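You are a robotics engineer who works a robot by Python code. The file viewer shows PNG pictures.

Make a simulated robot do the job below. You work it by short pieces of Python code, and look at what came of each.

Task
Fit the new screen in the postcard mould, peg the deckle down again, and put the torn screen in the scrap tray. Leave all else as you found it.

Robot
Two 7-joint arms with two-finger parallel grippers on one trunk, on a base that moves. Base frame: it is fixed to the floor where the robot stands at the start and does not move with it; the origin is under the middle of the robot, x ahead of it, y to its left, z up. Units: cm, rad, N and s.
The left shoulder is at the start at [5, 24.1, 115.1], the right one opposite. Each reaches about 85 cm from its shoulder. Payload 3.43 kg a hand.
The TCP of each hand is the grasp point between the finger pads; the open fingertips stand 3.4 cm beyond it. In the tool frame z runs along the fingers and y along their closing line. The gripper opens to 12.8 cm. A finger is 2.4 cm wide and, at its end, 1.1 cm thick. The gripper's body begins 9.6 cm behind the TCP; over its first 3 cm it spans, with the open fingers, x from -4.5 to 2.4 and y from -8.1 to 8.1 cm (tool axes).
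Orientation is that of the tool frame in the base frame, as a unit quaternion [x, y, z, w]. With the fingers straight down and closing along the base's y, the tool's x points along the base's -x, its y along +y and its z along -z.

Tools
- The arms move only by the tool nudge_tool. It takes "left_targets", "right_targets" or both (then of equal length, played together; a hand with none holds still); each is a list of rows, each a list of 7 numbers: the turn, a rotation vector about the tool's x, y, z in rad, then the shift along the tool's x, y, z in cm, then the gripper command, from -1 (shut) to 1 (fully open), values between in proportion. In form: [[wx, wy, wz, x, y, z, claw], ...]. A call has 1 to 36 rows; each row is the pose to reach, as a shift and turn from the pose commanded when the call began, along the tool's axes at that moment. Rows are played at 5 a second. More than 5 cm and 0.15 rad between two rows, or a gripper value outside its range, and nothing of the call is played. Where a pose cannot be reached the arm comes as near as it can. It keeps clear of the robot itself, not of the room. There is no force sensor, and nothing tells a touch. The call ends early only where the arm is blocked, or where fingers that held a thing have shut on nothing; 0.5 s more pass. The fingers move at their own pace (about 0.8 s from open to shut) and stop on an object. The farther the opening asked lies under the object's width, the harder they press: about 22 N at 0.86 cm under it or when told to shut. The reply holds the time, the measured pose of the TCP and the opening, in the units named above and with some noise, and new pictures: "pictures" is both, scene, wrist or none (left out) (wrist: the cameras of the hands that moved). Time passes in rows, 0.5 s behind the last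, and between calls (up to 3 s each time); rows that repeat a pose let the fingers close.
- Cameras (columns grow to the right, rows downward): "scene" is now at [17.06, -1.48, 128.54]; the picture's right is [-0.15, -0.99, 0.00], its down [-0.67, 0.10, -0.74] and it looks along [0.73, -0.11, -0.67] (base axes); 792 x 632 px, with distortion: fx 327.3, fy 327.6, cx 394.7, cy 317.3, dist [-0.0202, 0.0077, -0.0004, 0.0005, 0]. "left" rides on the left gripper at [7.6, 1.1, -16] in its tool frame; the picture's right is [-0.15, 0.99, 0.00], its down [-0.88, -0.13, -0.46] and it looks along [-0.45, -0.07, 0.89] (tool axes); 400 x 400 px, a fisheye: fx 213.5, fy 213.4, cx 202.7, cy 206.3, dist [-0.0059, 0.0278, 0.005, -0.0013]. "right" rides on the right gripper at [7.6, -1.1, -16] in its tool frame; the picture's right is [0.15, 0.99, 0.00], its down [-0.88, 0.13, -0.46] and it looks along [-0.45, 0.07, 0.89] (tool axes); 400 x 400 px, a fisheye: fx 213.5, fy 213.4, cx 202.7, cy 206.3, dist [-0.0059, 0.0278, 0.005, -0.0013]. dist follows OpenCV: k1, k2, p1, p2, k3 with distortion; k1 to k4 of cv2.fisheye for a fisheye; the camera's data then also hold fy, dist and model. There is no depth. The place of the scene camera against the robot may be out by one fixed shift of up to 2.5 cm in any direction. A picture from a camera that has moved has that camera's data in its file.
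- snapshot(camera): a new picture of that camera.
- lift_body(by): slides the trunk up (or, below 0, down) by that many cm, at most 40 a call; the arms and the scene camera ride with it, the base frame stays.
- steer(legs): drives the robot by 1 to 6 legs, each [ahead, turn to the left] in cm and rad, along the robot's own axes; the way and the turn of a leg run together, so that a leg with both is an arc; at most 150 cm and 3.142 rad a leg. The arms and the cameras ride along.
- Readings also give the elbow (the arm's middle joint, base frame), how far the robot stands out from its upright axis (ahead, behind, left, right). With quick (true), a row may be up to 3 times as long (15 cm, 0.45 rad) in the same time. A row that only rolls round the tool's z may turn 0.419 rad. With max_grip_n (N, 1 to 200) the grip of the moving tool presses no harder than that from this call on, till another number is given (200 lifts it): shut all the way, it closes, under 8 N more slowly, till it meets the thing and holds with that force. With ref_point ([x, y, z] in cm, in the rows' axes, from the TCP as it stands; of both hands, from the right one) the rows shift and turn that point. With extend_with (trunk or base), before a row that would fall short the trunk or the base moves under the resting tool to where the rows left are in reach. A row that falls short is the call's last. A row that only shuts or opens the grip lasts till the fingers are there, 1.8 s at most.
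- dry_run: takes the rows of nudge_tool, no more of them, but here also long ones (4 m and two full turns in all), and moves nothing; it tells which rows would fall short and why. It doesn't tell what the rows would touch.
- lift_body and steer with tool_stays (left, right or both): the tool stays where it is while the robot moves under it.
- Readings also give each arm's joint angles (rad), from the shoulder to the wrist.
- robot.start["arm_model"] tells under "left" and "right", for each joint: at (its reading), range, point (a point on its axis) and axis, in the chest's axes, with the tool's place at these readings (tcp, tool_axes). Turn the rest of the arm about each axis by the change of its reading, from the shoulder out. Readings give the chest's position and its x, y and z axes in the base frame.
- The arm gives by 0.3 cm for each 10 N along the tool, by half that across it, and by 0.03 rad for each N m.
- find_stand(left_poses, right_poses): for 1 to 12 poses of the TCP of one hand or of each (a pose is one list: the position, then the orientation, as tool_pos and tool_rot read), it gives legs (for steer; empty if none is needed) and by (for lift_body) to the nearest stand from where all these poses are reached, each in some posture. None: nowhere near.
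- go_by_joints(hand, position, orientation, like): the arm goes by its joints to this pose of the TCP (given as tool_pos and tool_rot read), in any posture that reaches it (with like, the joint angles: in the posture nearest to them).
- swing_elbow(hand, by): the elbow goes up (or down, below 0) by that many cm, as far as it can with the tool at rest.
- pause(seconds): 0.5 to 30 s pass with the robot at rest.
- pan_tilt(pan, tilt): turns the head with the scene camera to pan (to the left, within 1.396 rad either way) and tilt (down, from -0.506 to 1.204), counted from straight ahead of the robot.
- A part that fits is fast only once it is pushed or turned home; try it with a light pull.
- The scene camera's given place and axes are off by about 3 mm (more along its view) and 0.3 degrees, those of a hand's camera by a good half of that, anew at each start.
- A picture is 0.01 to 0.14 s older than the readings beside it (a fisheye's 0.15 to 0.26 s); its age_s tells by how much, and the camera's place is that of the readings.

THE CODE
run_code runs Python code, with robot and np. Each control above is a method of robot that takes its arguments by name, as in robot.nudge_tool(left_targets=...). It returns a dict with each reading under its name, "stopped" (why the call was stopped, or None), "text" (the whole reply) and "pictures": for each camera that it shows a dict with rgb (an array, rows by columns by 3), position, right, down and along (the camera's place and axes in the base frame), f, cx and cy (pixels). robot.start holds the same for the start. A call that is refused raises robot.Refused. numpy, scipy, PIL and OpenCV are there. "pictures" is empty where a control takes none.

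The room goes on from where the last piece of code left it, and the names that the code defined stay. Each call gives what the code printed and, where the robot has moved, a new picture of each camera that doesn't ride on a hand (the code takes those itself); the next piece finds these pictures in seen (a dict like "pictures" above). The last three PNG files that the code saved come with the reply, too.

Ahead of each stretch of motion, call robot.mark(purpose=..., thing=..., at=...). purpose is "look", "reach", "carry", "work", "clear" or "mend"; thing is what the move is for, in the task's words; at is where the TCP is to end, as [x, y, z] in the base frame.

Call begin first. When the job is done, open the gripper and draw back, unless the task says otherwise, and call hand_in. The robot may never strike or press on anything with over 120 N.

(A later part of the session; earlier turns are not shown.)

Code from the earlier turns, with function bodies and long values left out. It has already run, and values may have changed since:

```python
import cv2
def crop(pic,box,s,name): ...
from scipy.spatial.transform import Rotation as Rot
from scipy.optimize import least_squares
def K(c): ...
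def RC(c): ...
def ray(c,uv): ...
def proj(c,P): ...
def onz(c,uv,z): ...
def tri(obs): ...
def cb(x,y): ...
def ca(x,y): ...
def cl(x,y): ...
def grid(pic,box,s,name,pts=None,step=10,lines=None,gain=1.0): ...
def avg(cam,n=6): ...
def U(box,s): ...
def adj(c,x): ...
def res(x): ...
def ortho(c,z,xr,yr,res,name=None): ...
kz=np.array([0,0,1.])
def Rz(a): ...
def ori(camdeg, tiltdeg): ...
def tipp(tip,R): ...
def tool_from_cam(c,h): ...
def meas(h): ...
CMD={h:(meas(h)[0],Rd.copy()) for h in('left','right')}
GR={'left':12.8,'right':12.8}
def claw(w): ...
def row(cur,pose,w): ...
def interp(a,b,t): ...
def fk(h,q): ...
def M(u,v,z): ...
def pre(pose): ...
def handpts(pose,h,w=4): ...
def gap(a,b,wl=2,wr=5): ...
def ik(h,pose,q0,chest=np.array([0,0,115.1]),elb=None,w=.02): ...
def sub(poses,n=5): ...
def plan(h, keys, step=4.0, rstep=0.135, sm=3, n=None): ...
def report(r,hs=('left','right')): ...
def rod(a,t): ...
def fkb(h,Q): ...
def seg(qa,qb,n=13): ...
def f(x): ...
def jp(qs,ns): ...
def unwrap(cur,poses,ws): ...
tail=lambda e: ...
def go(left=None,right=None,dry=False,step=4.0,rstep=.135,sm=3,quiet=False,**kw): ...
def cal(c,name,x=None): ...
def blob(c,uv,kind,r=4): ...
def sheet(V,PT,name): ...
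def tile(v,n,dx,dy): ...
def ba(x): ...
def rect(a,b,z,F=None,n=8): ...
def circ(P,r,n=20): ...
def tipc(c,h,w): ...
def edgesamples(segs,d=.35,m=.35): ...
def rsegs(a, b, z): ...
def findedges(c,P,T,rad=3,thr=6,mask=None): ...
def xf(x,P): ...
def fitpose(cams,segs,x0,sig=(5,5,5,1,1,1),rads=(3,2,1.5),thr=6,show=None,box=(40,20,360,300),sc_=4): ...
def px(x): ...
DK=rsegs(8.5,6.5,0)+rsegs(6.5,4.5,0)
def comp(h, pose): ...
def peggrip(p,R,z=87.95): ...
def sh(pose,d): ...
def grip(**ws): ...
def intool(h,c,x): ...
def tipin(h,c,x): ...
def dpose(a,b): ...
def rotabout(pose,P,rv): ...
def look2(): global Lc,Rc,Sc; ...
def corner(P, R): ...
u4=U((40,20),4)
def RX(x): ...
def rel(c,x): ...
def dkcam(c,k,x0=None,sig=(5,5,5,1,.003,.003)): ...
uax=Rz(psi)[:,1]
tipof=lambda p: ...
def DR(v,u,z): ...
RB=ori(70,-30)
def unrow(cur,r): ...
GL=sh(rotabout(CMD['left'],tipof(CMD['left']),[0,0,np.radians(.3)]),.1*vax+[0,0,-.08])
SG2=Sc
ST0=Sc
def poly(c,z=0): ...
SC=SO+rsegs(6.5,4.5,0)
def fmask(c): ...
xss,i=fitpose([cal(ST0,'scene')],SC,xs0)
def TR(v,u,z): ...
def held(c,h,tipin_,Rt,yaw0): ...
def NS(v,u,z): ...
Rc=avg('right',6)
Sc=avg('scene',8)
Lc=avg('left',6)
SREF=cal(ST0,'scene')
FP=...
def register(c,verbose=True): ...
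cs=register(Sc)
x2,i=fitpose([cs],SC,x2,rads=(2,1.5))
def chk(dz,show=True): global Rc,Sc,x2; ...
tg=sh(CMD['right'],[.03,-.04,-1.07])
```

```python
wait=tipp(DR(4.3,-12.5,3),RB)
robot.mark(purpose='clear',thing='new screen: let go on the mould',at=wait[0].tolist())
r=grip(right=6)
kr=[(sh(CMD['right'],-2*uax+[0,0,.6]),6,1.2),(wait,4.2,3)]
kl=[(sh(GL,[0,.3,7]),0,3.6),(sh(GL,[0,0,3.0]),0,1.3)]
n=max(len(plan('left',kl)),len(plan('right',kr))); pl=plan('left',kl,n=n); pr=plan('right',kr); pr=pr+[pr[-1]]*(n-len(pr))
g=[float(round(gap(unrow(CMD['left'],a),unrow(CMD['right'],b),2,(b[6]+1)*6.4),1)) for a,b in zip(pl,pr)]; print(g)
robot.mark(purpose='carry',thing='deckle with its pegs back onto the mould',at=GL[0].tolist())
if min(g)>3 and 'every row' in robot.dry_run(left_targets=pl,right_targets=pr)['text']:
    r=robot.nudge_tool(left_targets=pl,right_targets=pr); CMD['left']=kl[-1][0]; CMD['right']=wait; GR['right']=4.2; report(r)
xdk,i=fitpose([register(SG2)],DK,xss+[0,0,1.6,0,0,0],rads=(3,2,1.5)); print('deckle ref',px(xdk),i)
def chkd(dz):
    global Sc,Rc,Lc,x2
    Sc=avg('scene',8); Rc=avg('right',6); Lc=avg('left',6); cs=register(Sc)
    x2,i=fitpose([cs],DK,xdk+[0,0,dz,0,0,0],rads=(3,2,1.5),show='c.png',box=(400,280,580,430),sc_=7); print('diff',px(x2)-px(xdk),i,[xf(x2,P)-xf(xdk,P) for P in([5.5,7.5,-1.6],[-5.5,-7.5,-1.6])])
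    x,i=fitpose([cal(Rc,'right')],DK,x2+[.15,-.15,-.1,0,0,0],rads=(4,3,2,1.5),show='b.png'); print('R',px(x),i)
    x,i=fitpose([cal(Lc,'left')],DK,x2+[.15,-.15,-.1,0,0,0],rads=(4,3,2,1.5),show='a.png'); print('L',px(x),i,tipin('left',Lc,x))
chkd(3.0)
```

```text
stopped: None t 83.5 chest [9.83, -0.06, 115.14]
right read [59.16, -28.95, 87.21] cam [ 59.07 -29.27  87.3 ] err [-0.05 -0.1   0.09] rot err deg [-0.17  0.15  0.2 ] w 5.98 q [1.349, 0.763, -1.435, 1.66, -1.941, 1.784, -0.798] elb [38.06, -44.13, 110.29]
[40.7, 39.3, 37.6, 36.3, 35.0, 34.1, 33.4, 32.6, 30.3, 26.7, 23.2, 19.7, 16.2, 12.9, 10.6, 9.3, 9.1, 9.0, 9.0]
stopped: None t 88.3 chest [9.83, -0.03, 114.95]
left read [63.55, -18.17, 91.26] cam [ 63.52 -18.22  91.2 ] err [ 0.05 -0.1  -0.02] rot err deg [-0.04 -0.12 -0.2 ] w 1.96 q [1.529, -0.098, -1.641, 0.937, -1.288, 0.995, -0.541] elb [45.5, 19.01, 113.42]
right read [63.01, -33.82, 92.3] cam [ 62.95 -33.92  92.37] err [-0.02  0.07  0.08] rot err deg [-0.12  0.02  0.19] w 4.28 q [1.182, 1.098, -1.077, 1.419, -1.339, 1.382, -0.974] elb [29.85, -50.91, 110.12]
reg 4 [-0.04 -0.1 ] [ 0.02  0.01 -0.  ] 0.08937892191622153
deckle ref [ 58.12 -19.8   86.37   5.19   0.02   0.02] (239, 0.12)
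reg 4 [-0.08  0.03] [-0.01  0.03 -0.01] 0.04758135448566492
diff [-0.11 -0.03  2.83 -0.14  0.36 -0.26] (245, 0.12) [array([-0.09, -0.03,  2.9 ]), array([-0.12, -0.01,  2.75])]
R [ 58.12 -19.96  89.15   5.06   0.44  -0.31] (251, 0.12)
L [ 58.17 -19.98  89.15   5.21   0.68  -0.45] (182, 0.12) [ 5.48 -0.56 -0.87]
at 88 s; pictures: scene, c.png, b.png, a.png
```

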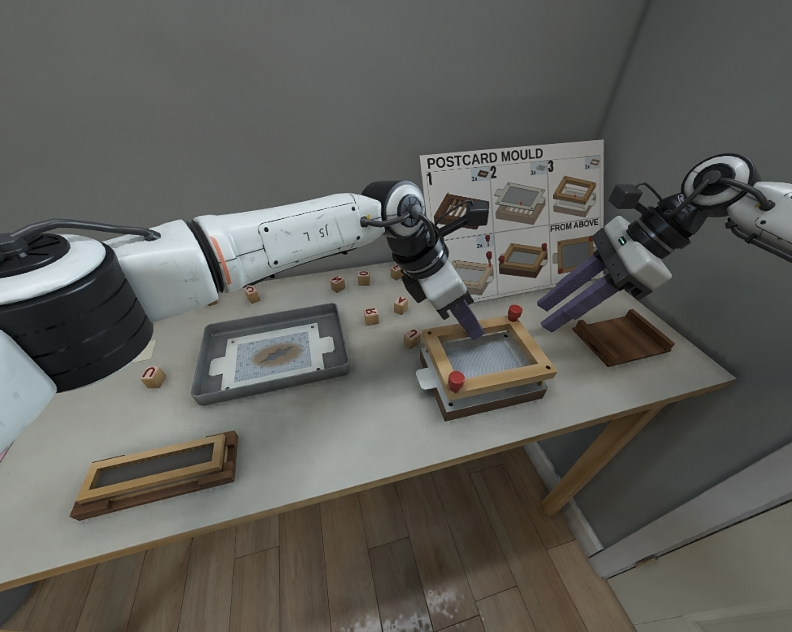

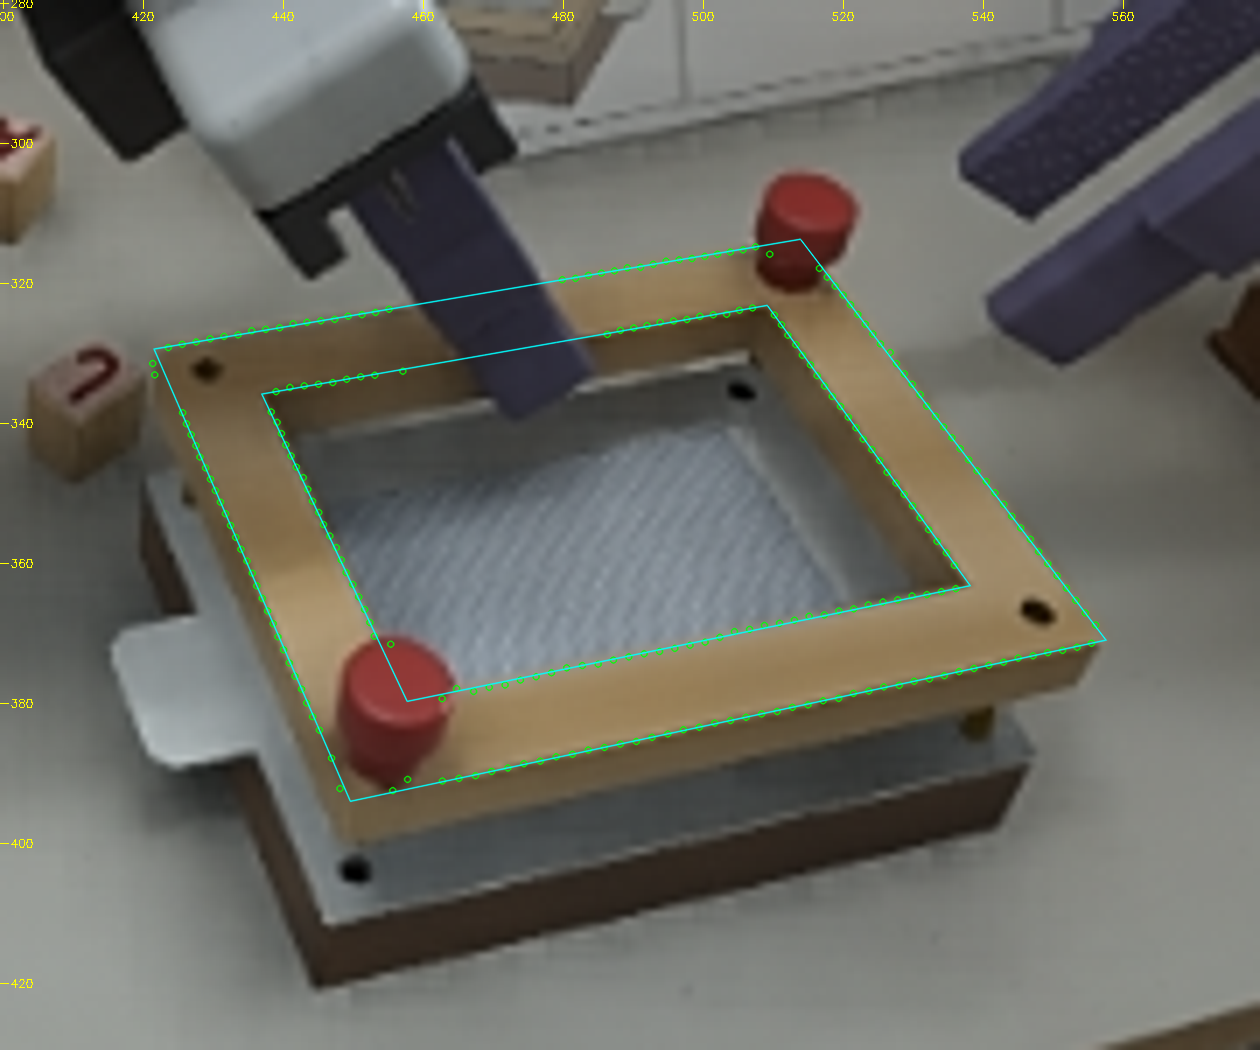

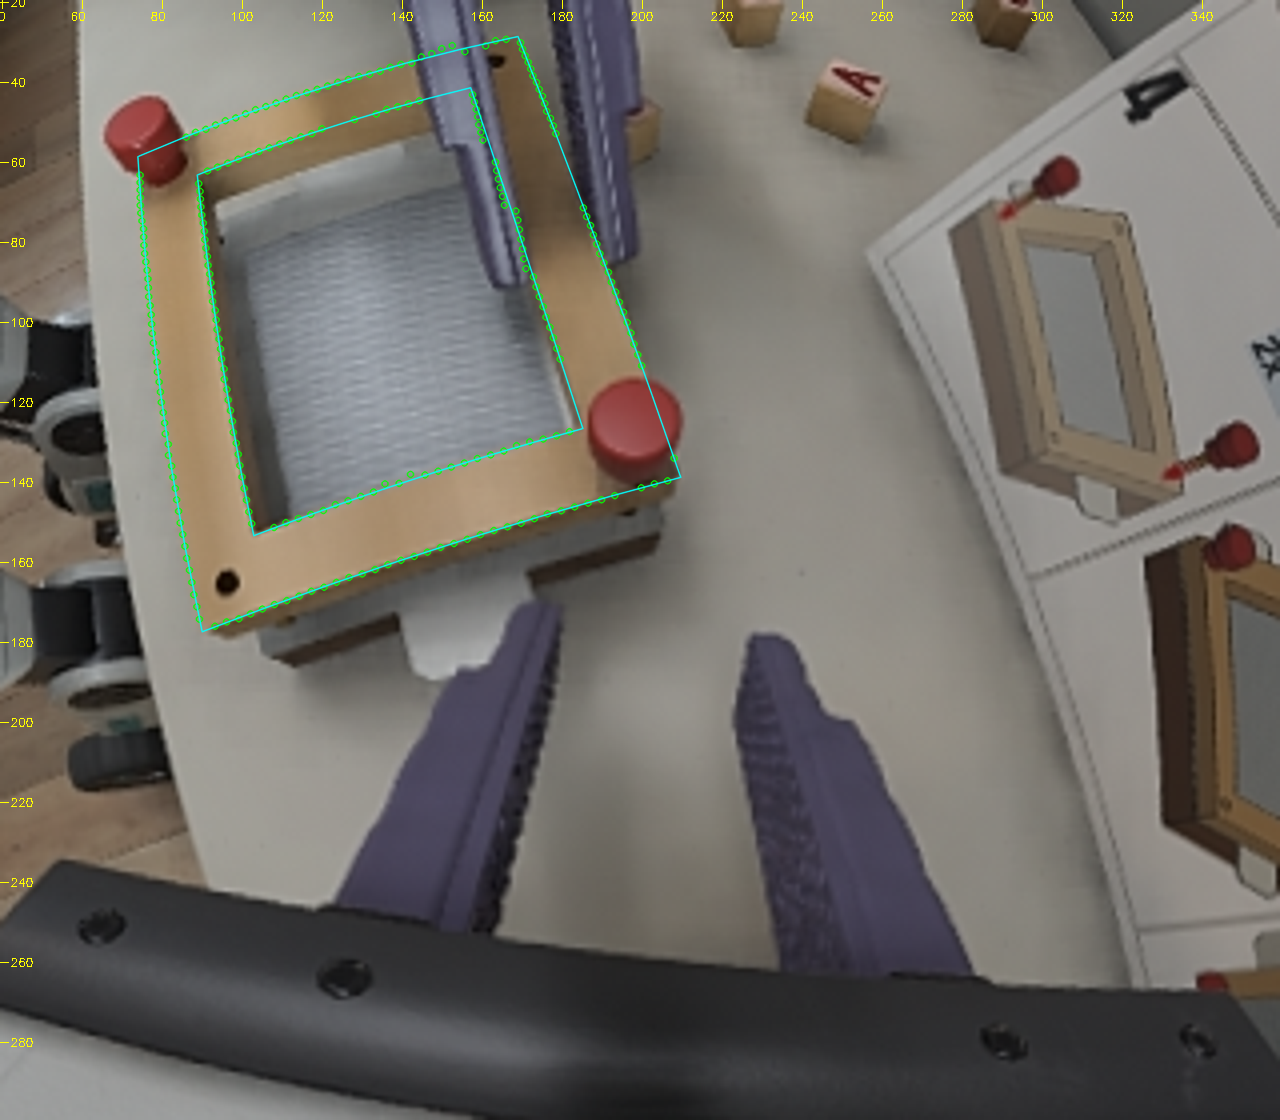

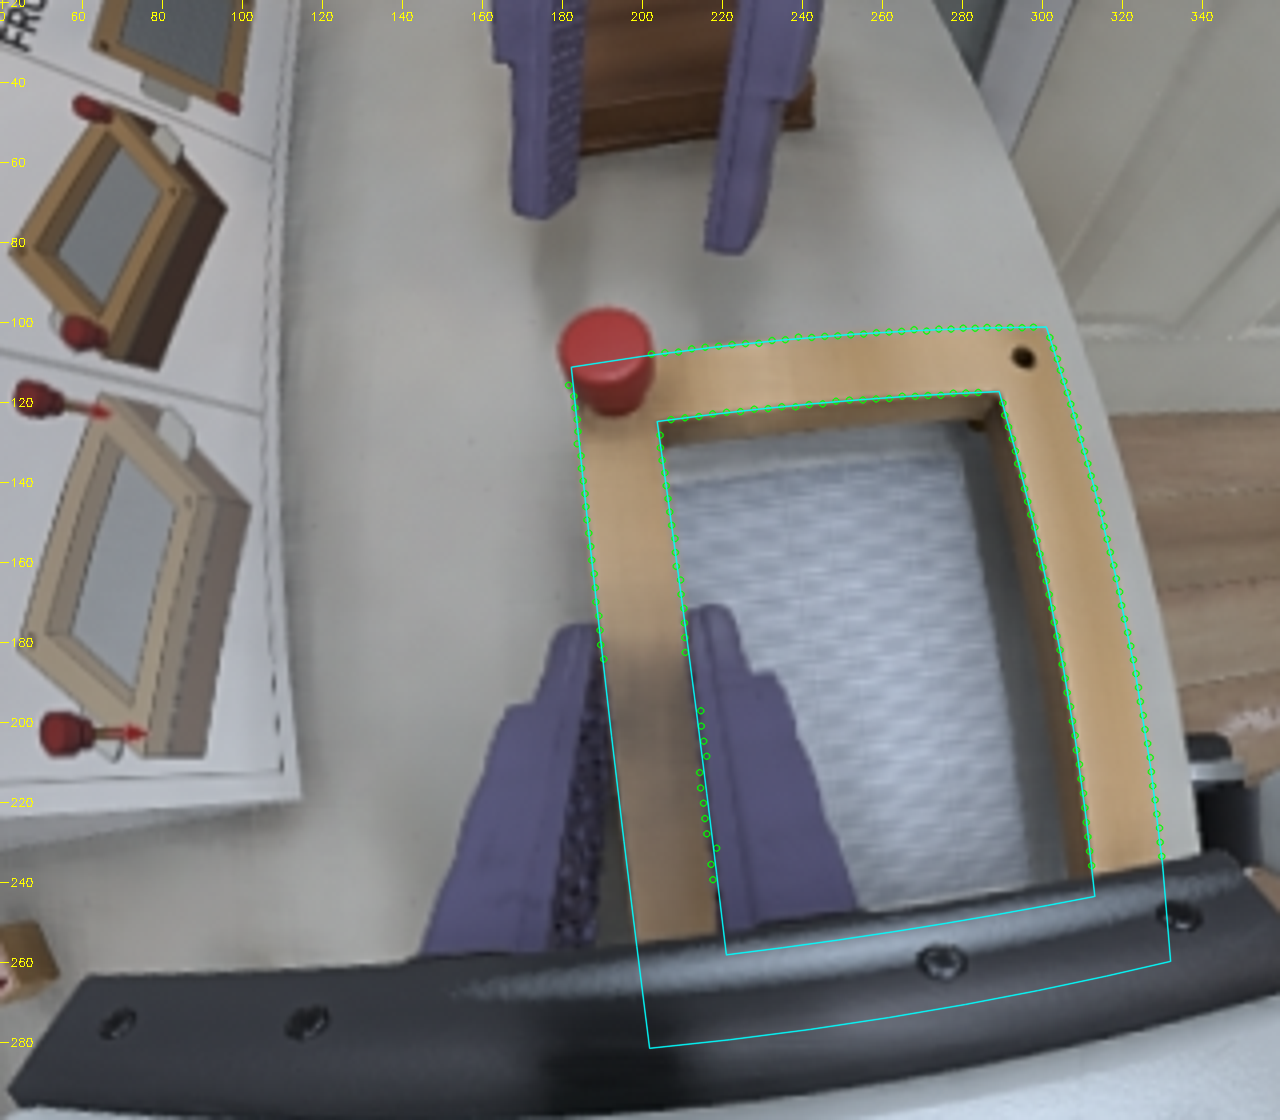

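```python
Q=RX(xdk)@RX(x2).T
tg=sh(rotabout(CMD['left'],x2[:3]+[.15,-.15,-.1],Rot.from_matrix(Q).as_rotvec()),[.11,.0,-1.62])
r=go(left=[(tg,0,.45)],sm=2); chkd(1.2)
```

```text
stopped: None t 89.6 chest [9.83, -0.04, 114.95]
left read [63.54, -18.18, 89.72] cam [ 63.56 -18.18  89.71] err [-0.02 -0.09  0.15] rot err deg [-0.06 -0.23  0.15] w 1.96 q [1.501, -0.096, -1.651, 0.935, -1.3, 0.965, -0.545] elb [45.56, 19.31, 112.49]
reg 3 [-0.05  0.05] [-0.01  0.03  0.  ] 0.06679332236806583
diff [-0.02 -0.06  1.31  0.33 -0.09 -0.22] (255, 0.12) [array([-0.06, -0.03,  1.32]), array([ 0.03, -0.09,  1.3 ])]
R [ 58.09 -19.98  87.81   5.58  -0.11  -0.21] (254, 0.12)
L [ 58.2  -19.97  87.68   5.93  -0.14  -0.69] (180, 0.13) [ 5.5 -0.6 -0.9]
at 90 s; pictures: scene, c.png, b.png, a.png
```

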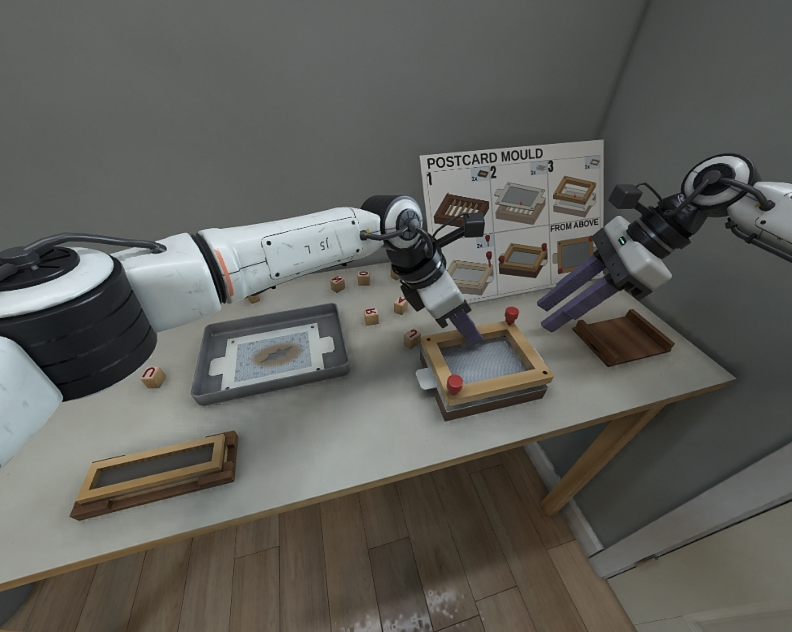

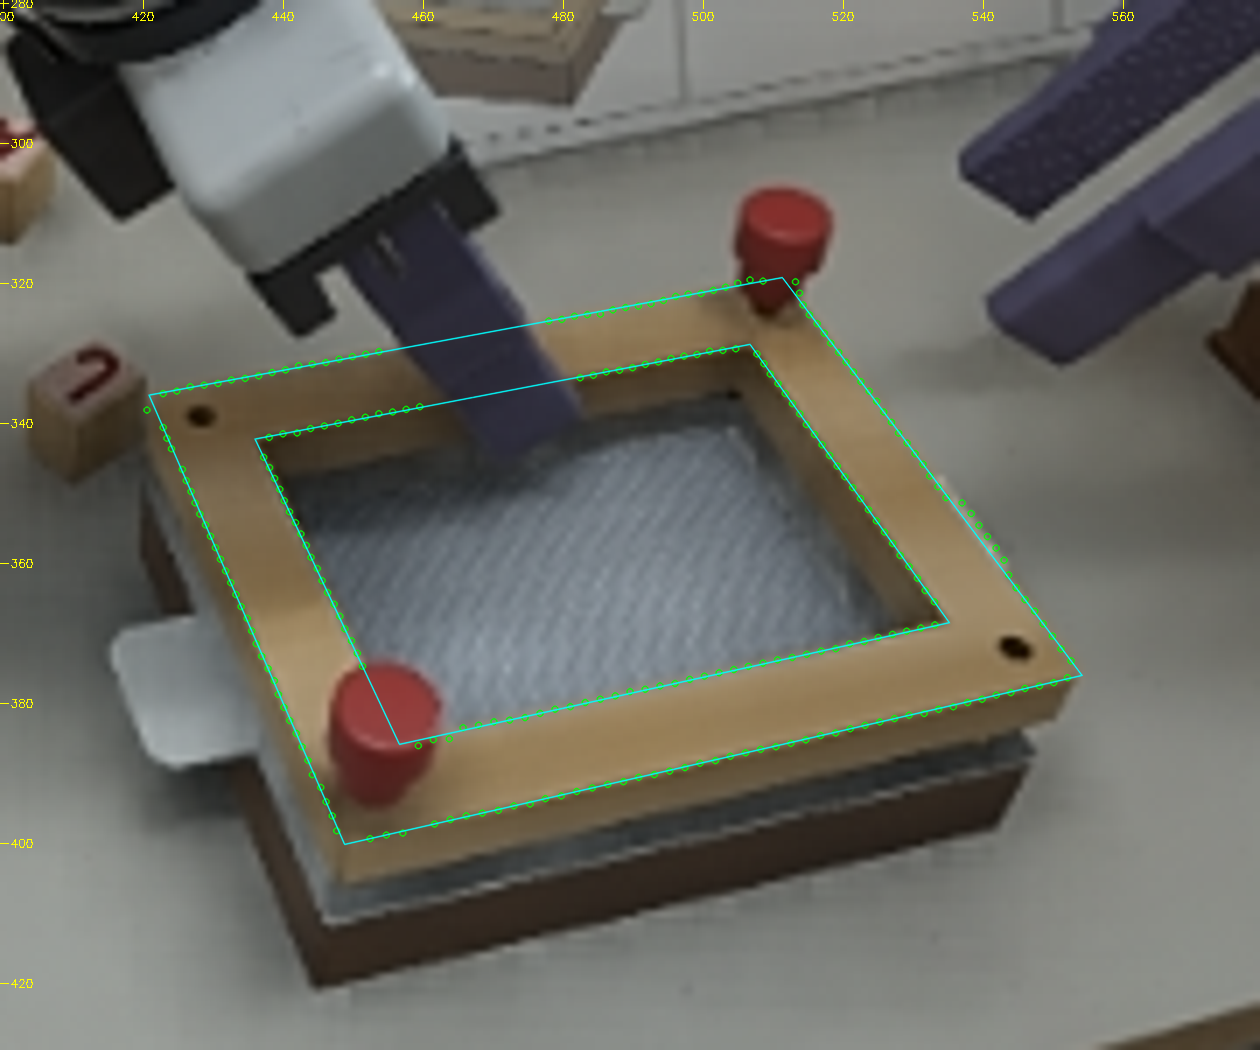

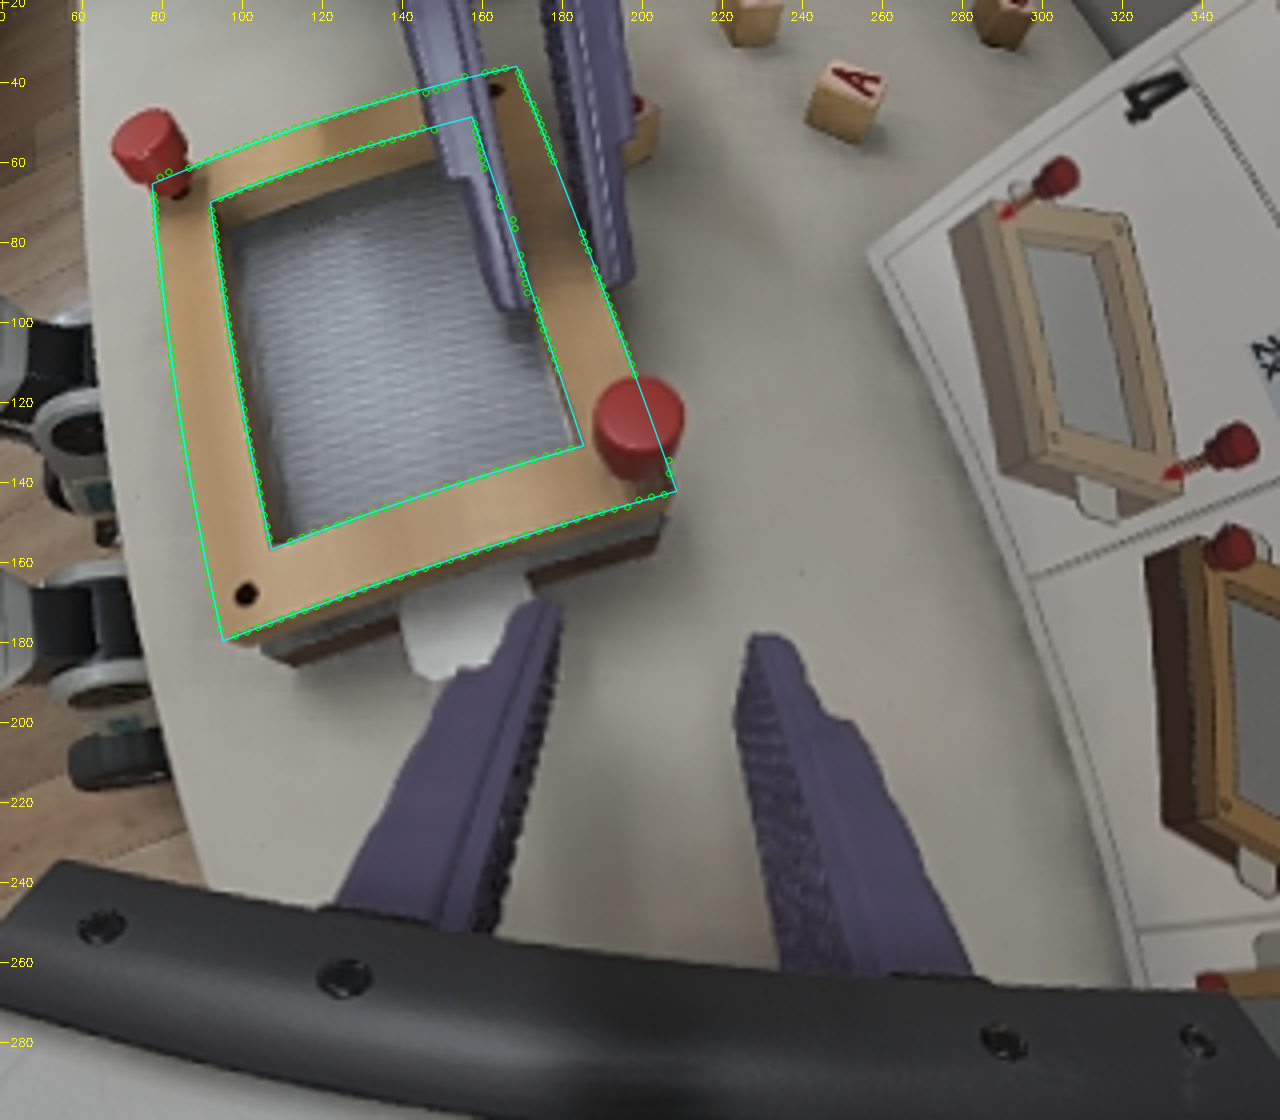

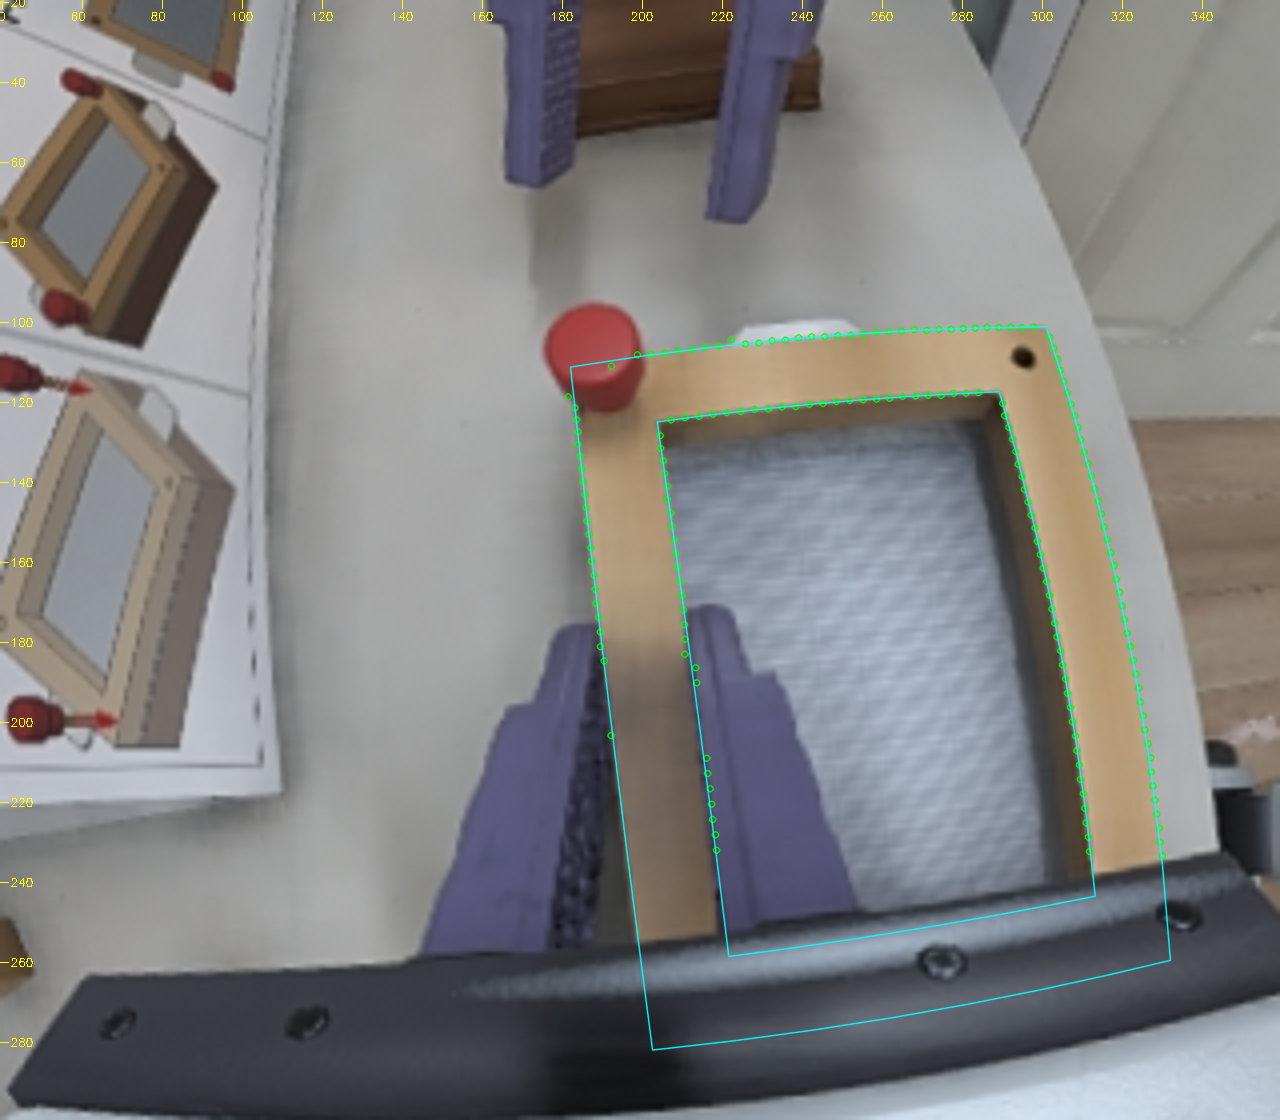

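```python
tg=sh(rotabout(CMD['left'],x2[:3],[0,0,np.radians(-.1)]),[.01,.07,-1.38])
r=go(left=[(tg,0,.35)],sm=2); chkd(0)
```

```text
stopped: None t 90.9 chest [9.83, -0.03, 114.95]
left read [63.68, -18.08, 88.39] cam [ 63.62 -18.1   88.38] err [ 0.02 -0.06  0.2 ] rot err deg [-0.1  -0.26  0.17] w 1.96 q [1.475, -0.099, -1.658, 0.92, -1.306, 0.949, -0.56] elb [45.71, 18.75, 112.05]
reg 4 [-0.03 -0.06] [ 0.    0.02 -0.  ] 0.1148897413767358
diff [ 0.06 -0.05 -0.04  0.3  -0.14 -0.23] (254, 0.12) [array([ 0.02, -0.03, -0.04]), array([ 0.11, -0.08, -0.04])]
R [ 58.18 -19.95  86.42   5.46  -0.1   -0.15] (256, 0.12)
L [ 58.24 -19.87  86.33   5.95  -0.44  -0.81] (183, 0.12) [ 5.51 -0.62 -0.9 ]
at 91 s; pictures: scene, c.png, b.png, a.png
```

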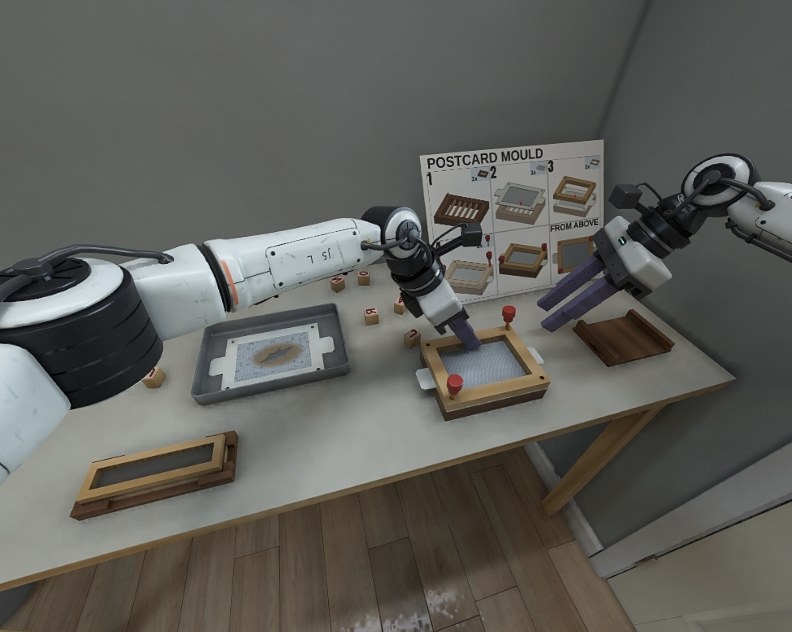

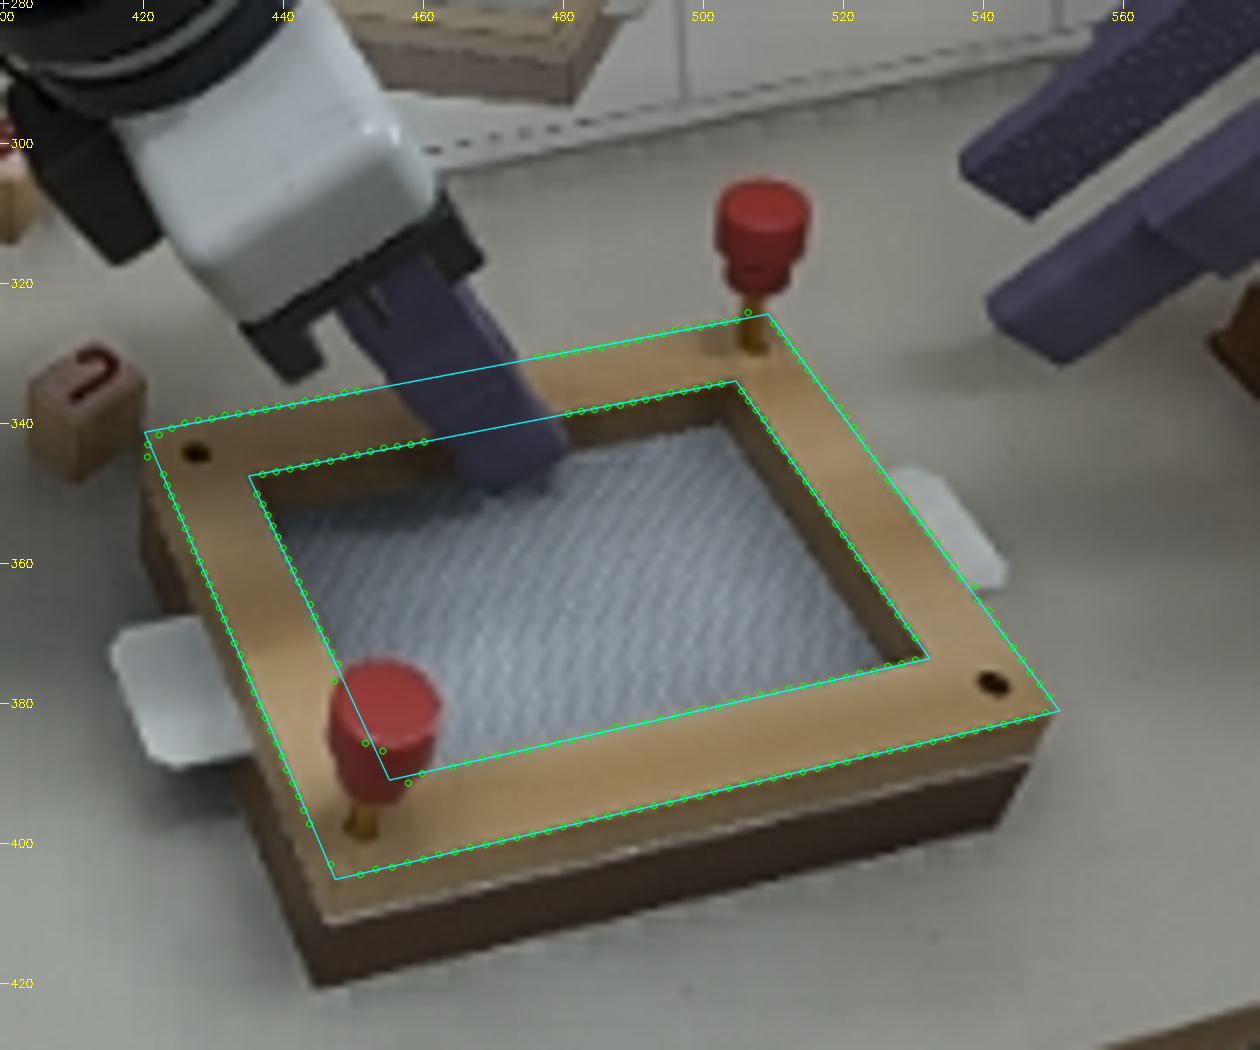

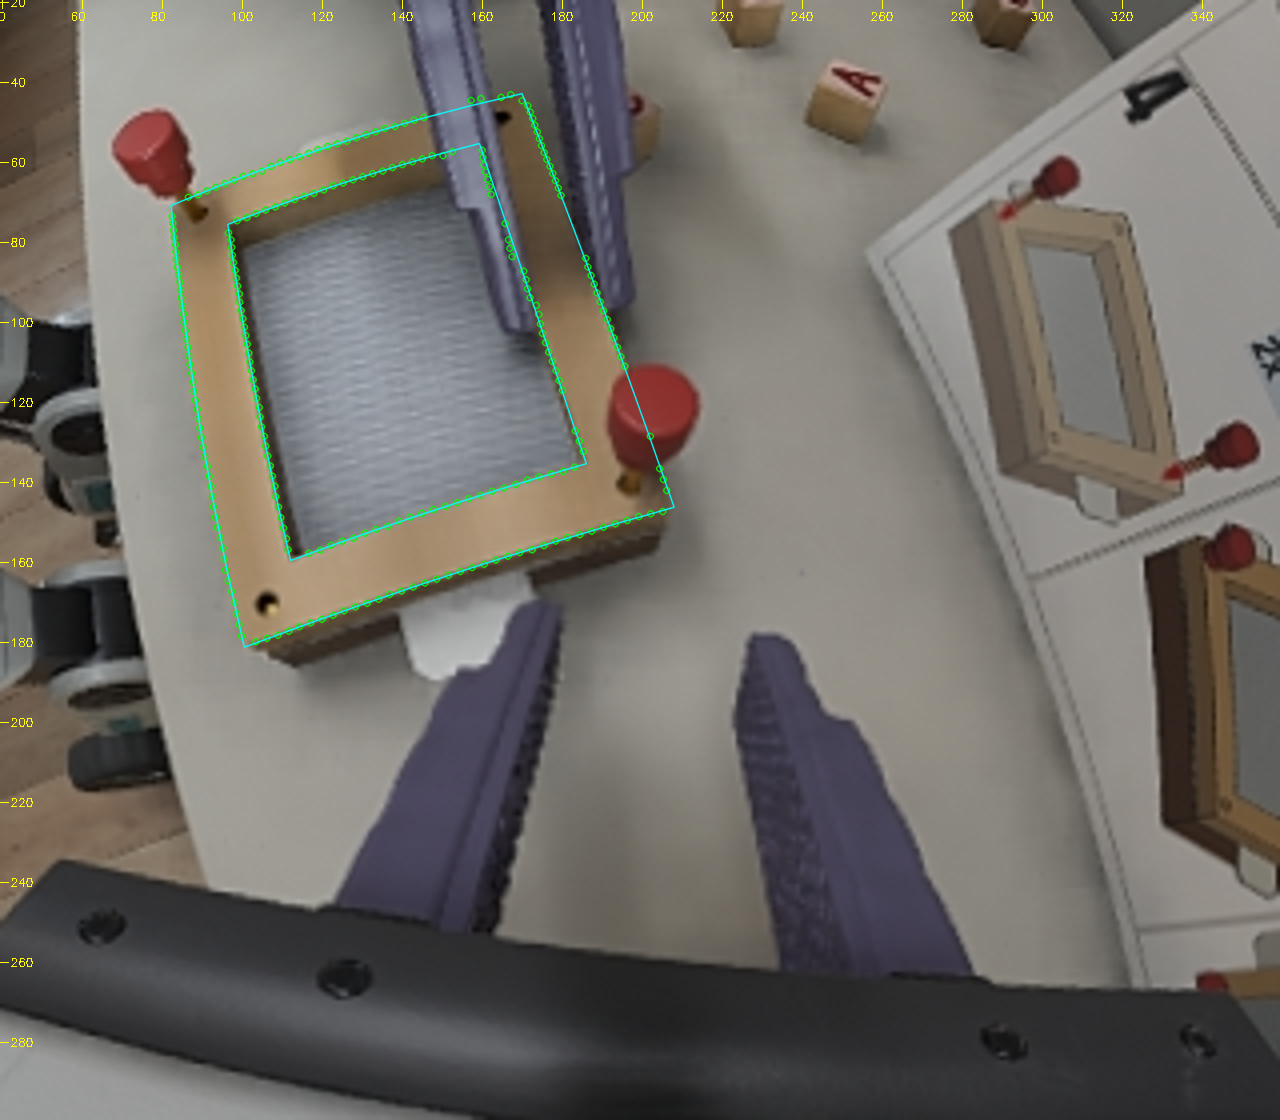

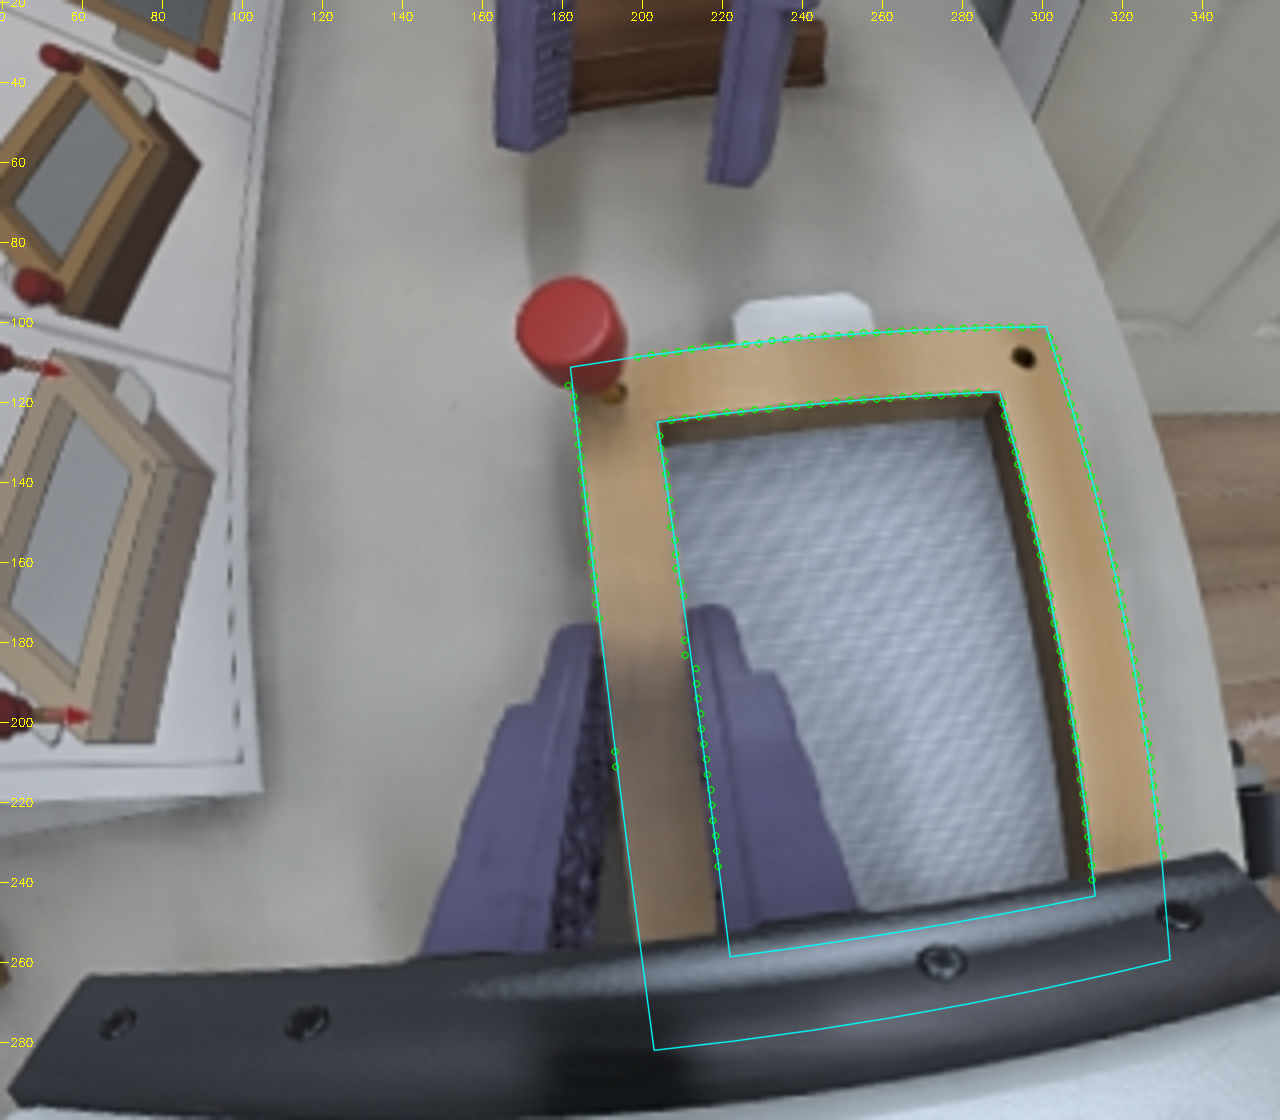

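```python
xd=np.array([58.15,-19.92,86.35,np.radians(5.45),0,0]); u7=U((400,280),7)
cL,_=dkcam(Lc,'left'); cR,xr=dkcam(Rc,'right'); cS=rel(register(Sc),x2)
tb=tri([(cL,u4(566,322)),(cR,u4(656,402)),(cS,u7(764,203))]); ta=tri([(cR,u4(146,138)),(cS,u7(387,703))])
for (P,e),h0 in((tb,[5.5,-7.5]),(ta,[-5.5,7.5])):
    d=P[:2]-h0; print(P,e,'lean',d,np.linalg.norm(d),'heading',np.degrees(np.arctan2(d[1],d[0]))+5.4)
print(tipin('right',Rc,xr))
```

```text
reg 4 [-0.03 -0.06] [ 0.    0.02 -0.  ] 0.1148897413767358
[ 6.07 -7.03  4.38] [0.9, 0.5, 0.5] lean [0.57 0.47] 0.7439516535897925 heading 44.81184468527307
[-5.52  7.48  4.3 ] [0.5, 0.5] lean [-0.02 -0.02] 0.022778784518690223 heading -132.89085528762132
[  4.14 -12.84   3.01]
at 91 s; pictures: none, as the robot has not moved
```

```python
psi=np.radians(5.45); uax=Rz(psi)[:,1]; vax=Rz(psi)[:,0]
OR=tipof(CMD['right'])-Rz(psi)@tipin('right',Rc,xr); print(OR)
up=tipp(DR(5.5,-7.5,3.85)+.75*RB[:,2],RB)
ld=Rz(np.radians(44.8))[:,0]; lean=rotabout(up,DR(5.5,-7.5,-.8),np.cross(kz,ld)*np.radians(8.1))
print(gap(CMD['left'],lean))
robot.mark(purpose='reach',thing='far peg',at=lean[0].tolist())
r=go(right=[(lean,4.2,1.8)],sm=2)
def look3(dz=0):
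    global Lc,Rc,Sc,cL,cR,xr
    Lc=avg('left',6); Rc=avg('right',6); Sc=avg('scene',6)
    cL,_=dkcam(Lc,'left'); cc=cal(Rc,'right'); xr,i=fitpose([cc],DK,xd+[0,0,dz,0,0,0],rads=(4,3,2,1.5)); cR=rel(cc,xr); print('R',px(xr),i,'tip',tipin('right',Rc,xr))
    grid(Rc,(40,20,360,300),3,'b.png',step=20); grid(Lc,(140,50,330,260),4,'a.png',step=20); grid(Sc,(400,280,580,430),7,'c.png',step=20)
look3(); print('wanted',Rz(-psi)@(tipof(lean)-OR))
```

```text
[ 58.21 -20.01  86.34]
4.481250546541064
stopped: None t 92.4 chest [9.83, -0.03, 114.95]
right read [64.65, -27.47, 92.87] cam [ 64.61 -27.44  92.64] err [-0.04  0.06  0.06] rot err deg [-0.09  0.25  0.07] w 4.28 q [1.29, 0.895, -1.145, 1.386, -1.466, 1.494, -0.754] elb [35.12, -47.14, 109.9]
R [ 58.27 -19.89  86.41   5.63  -0.33  -0.4 ] (212, 0.12) tip [ 5.98 -6.9   3.01]
wanted [ 6.09 -6.81  3.11]
at 92 s; pictures: scene, b.png, a.png, c.png
```

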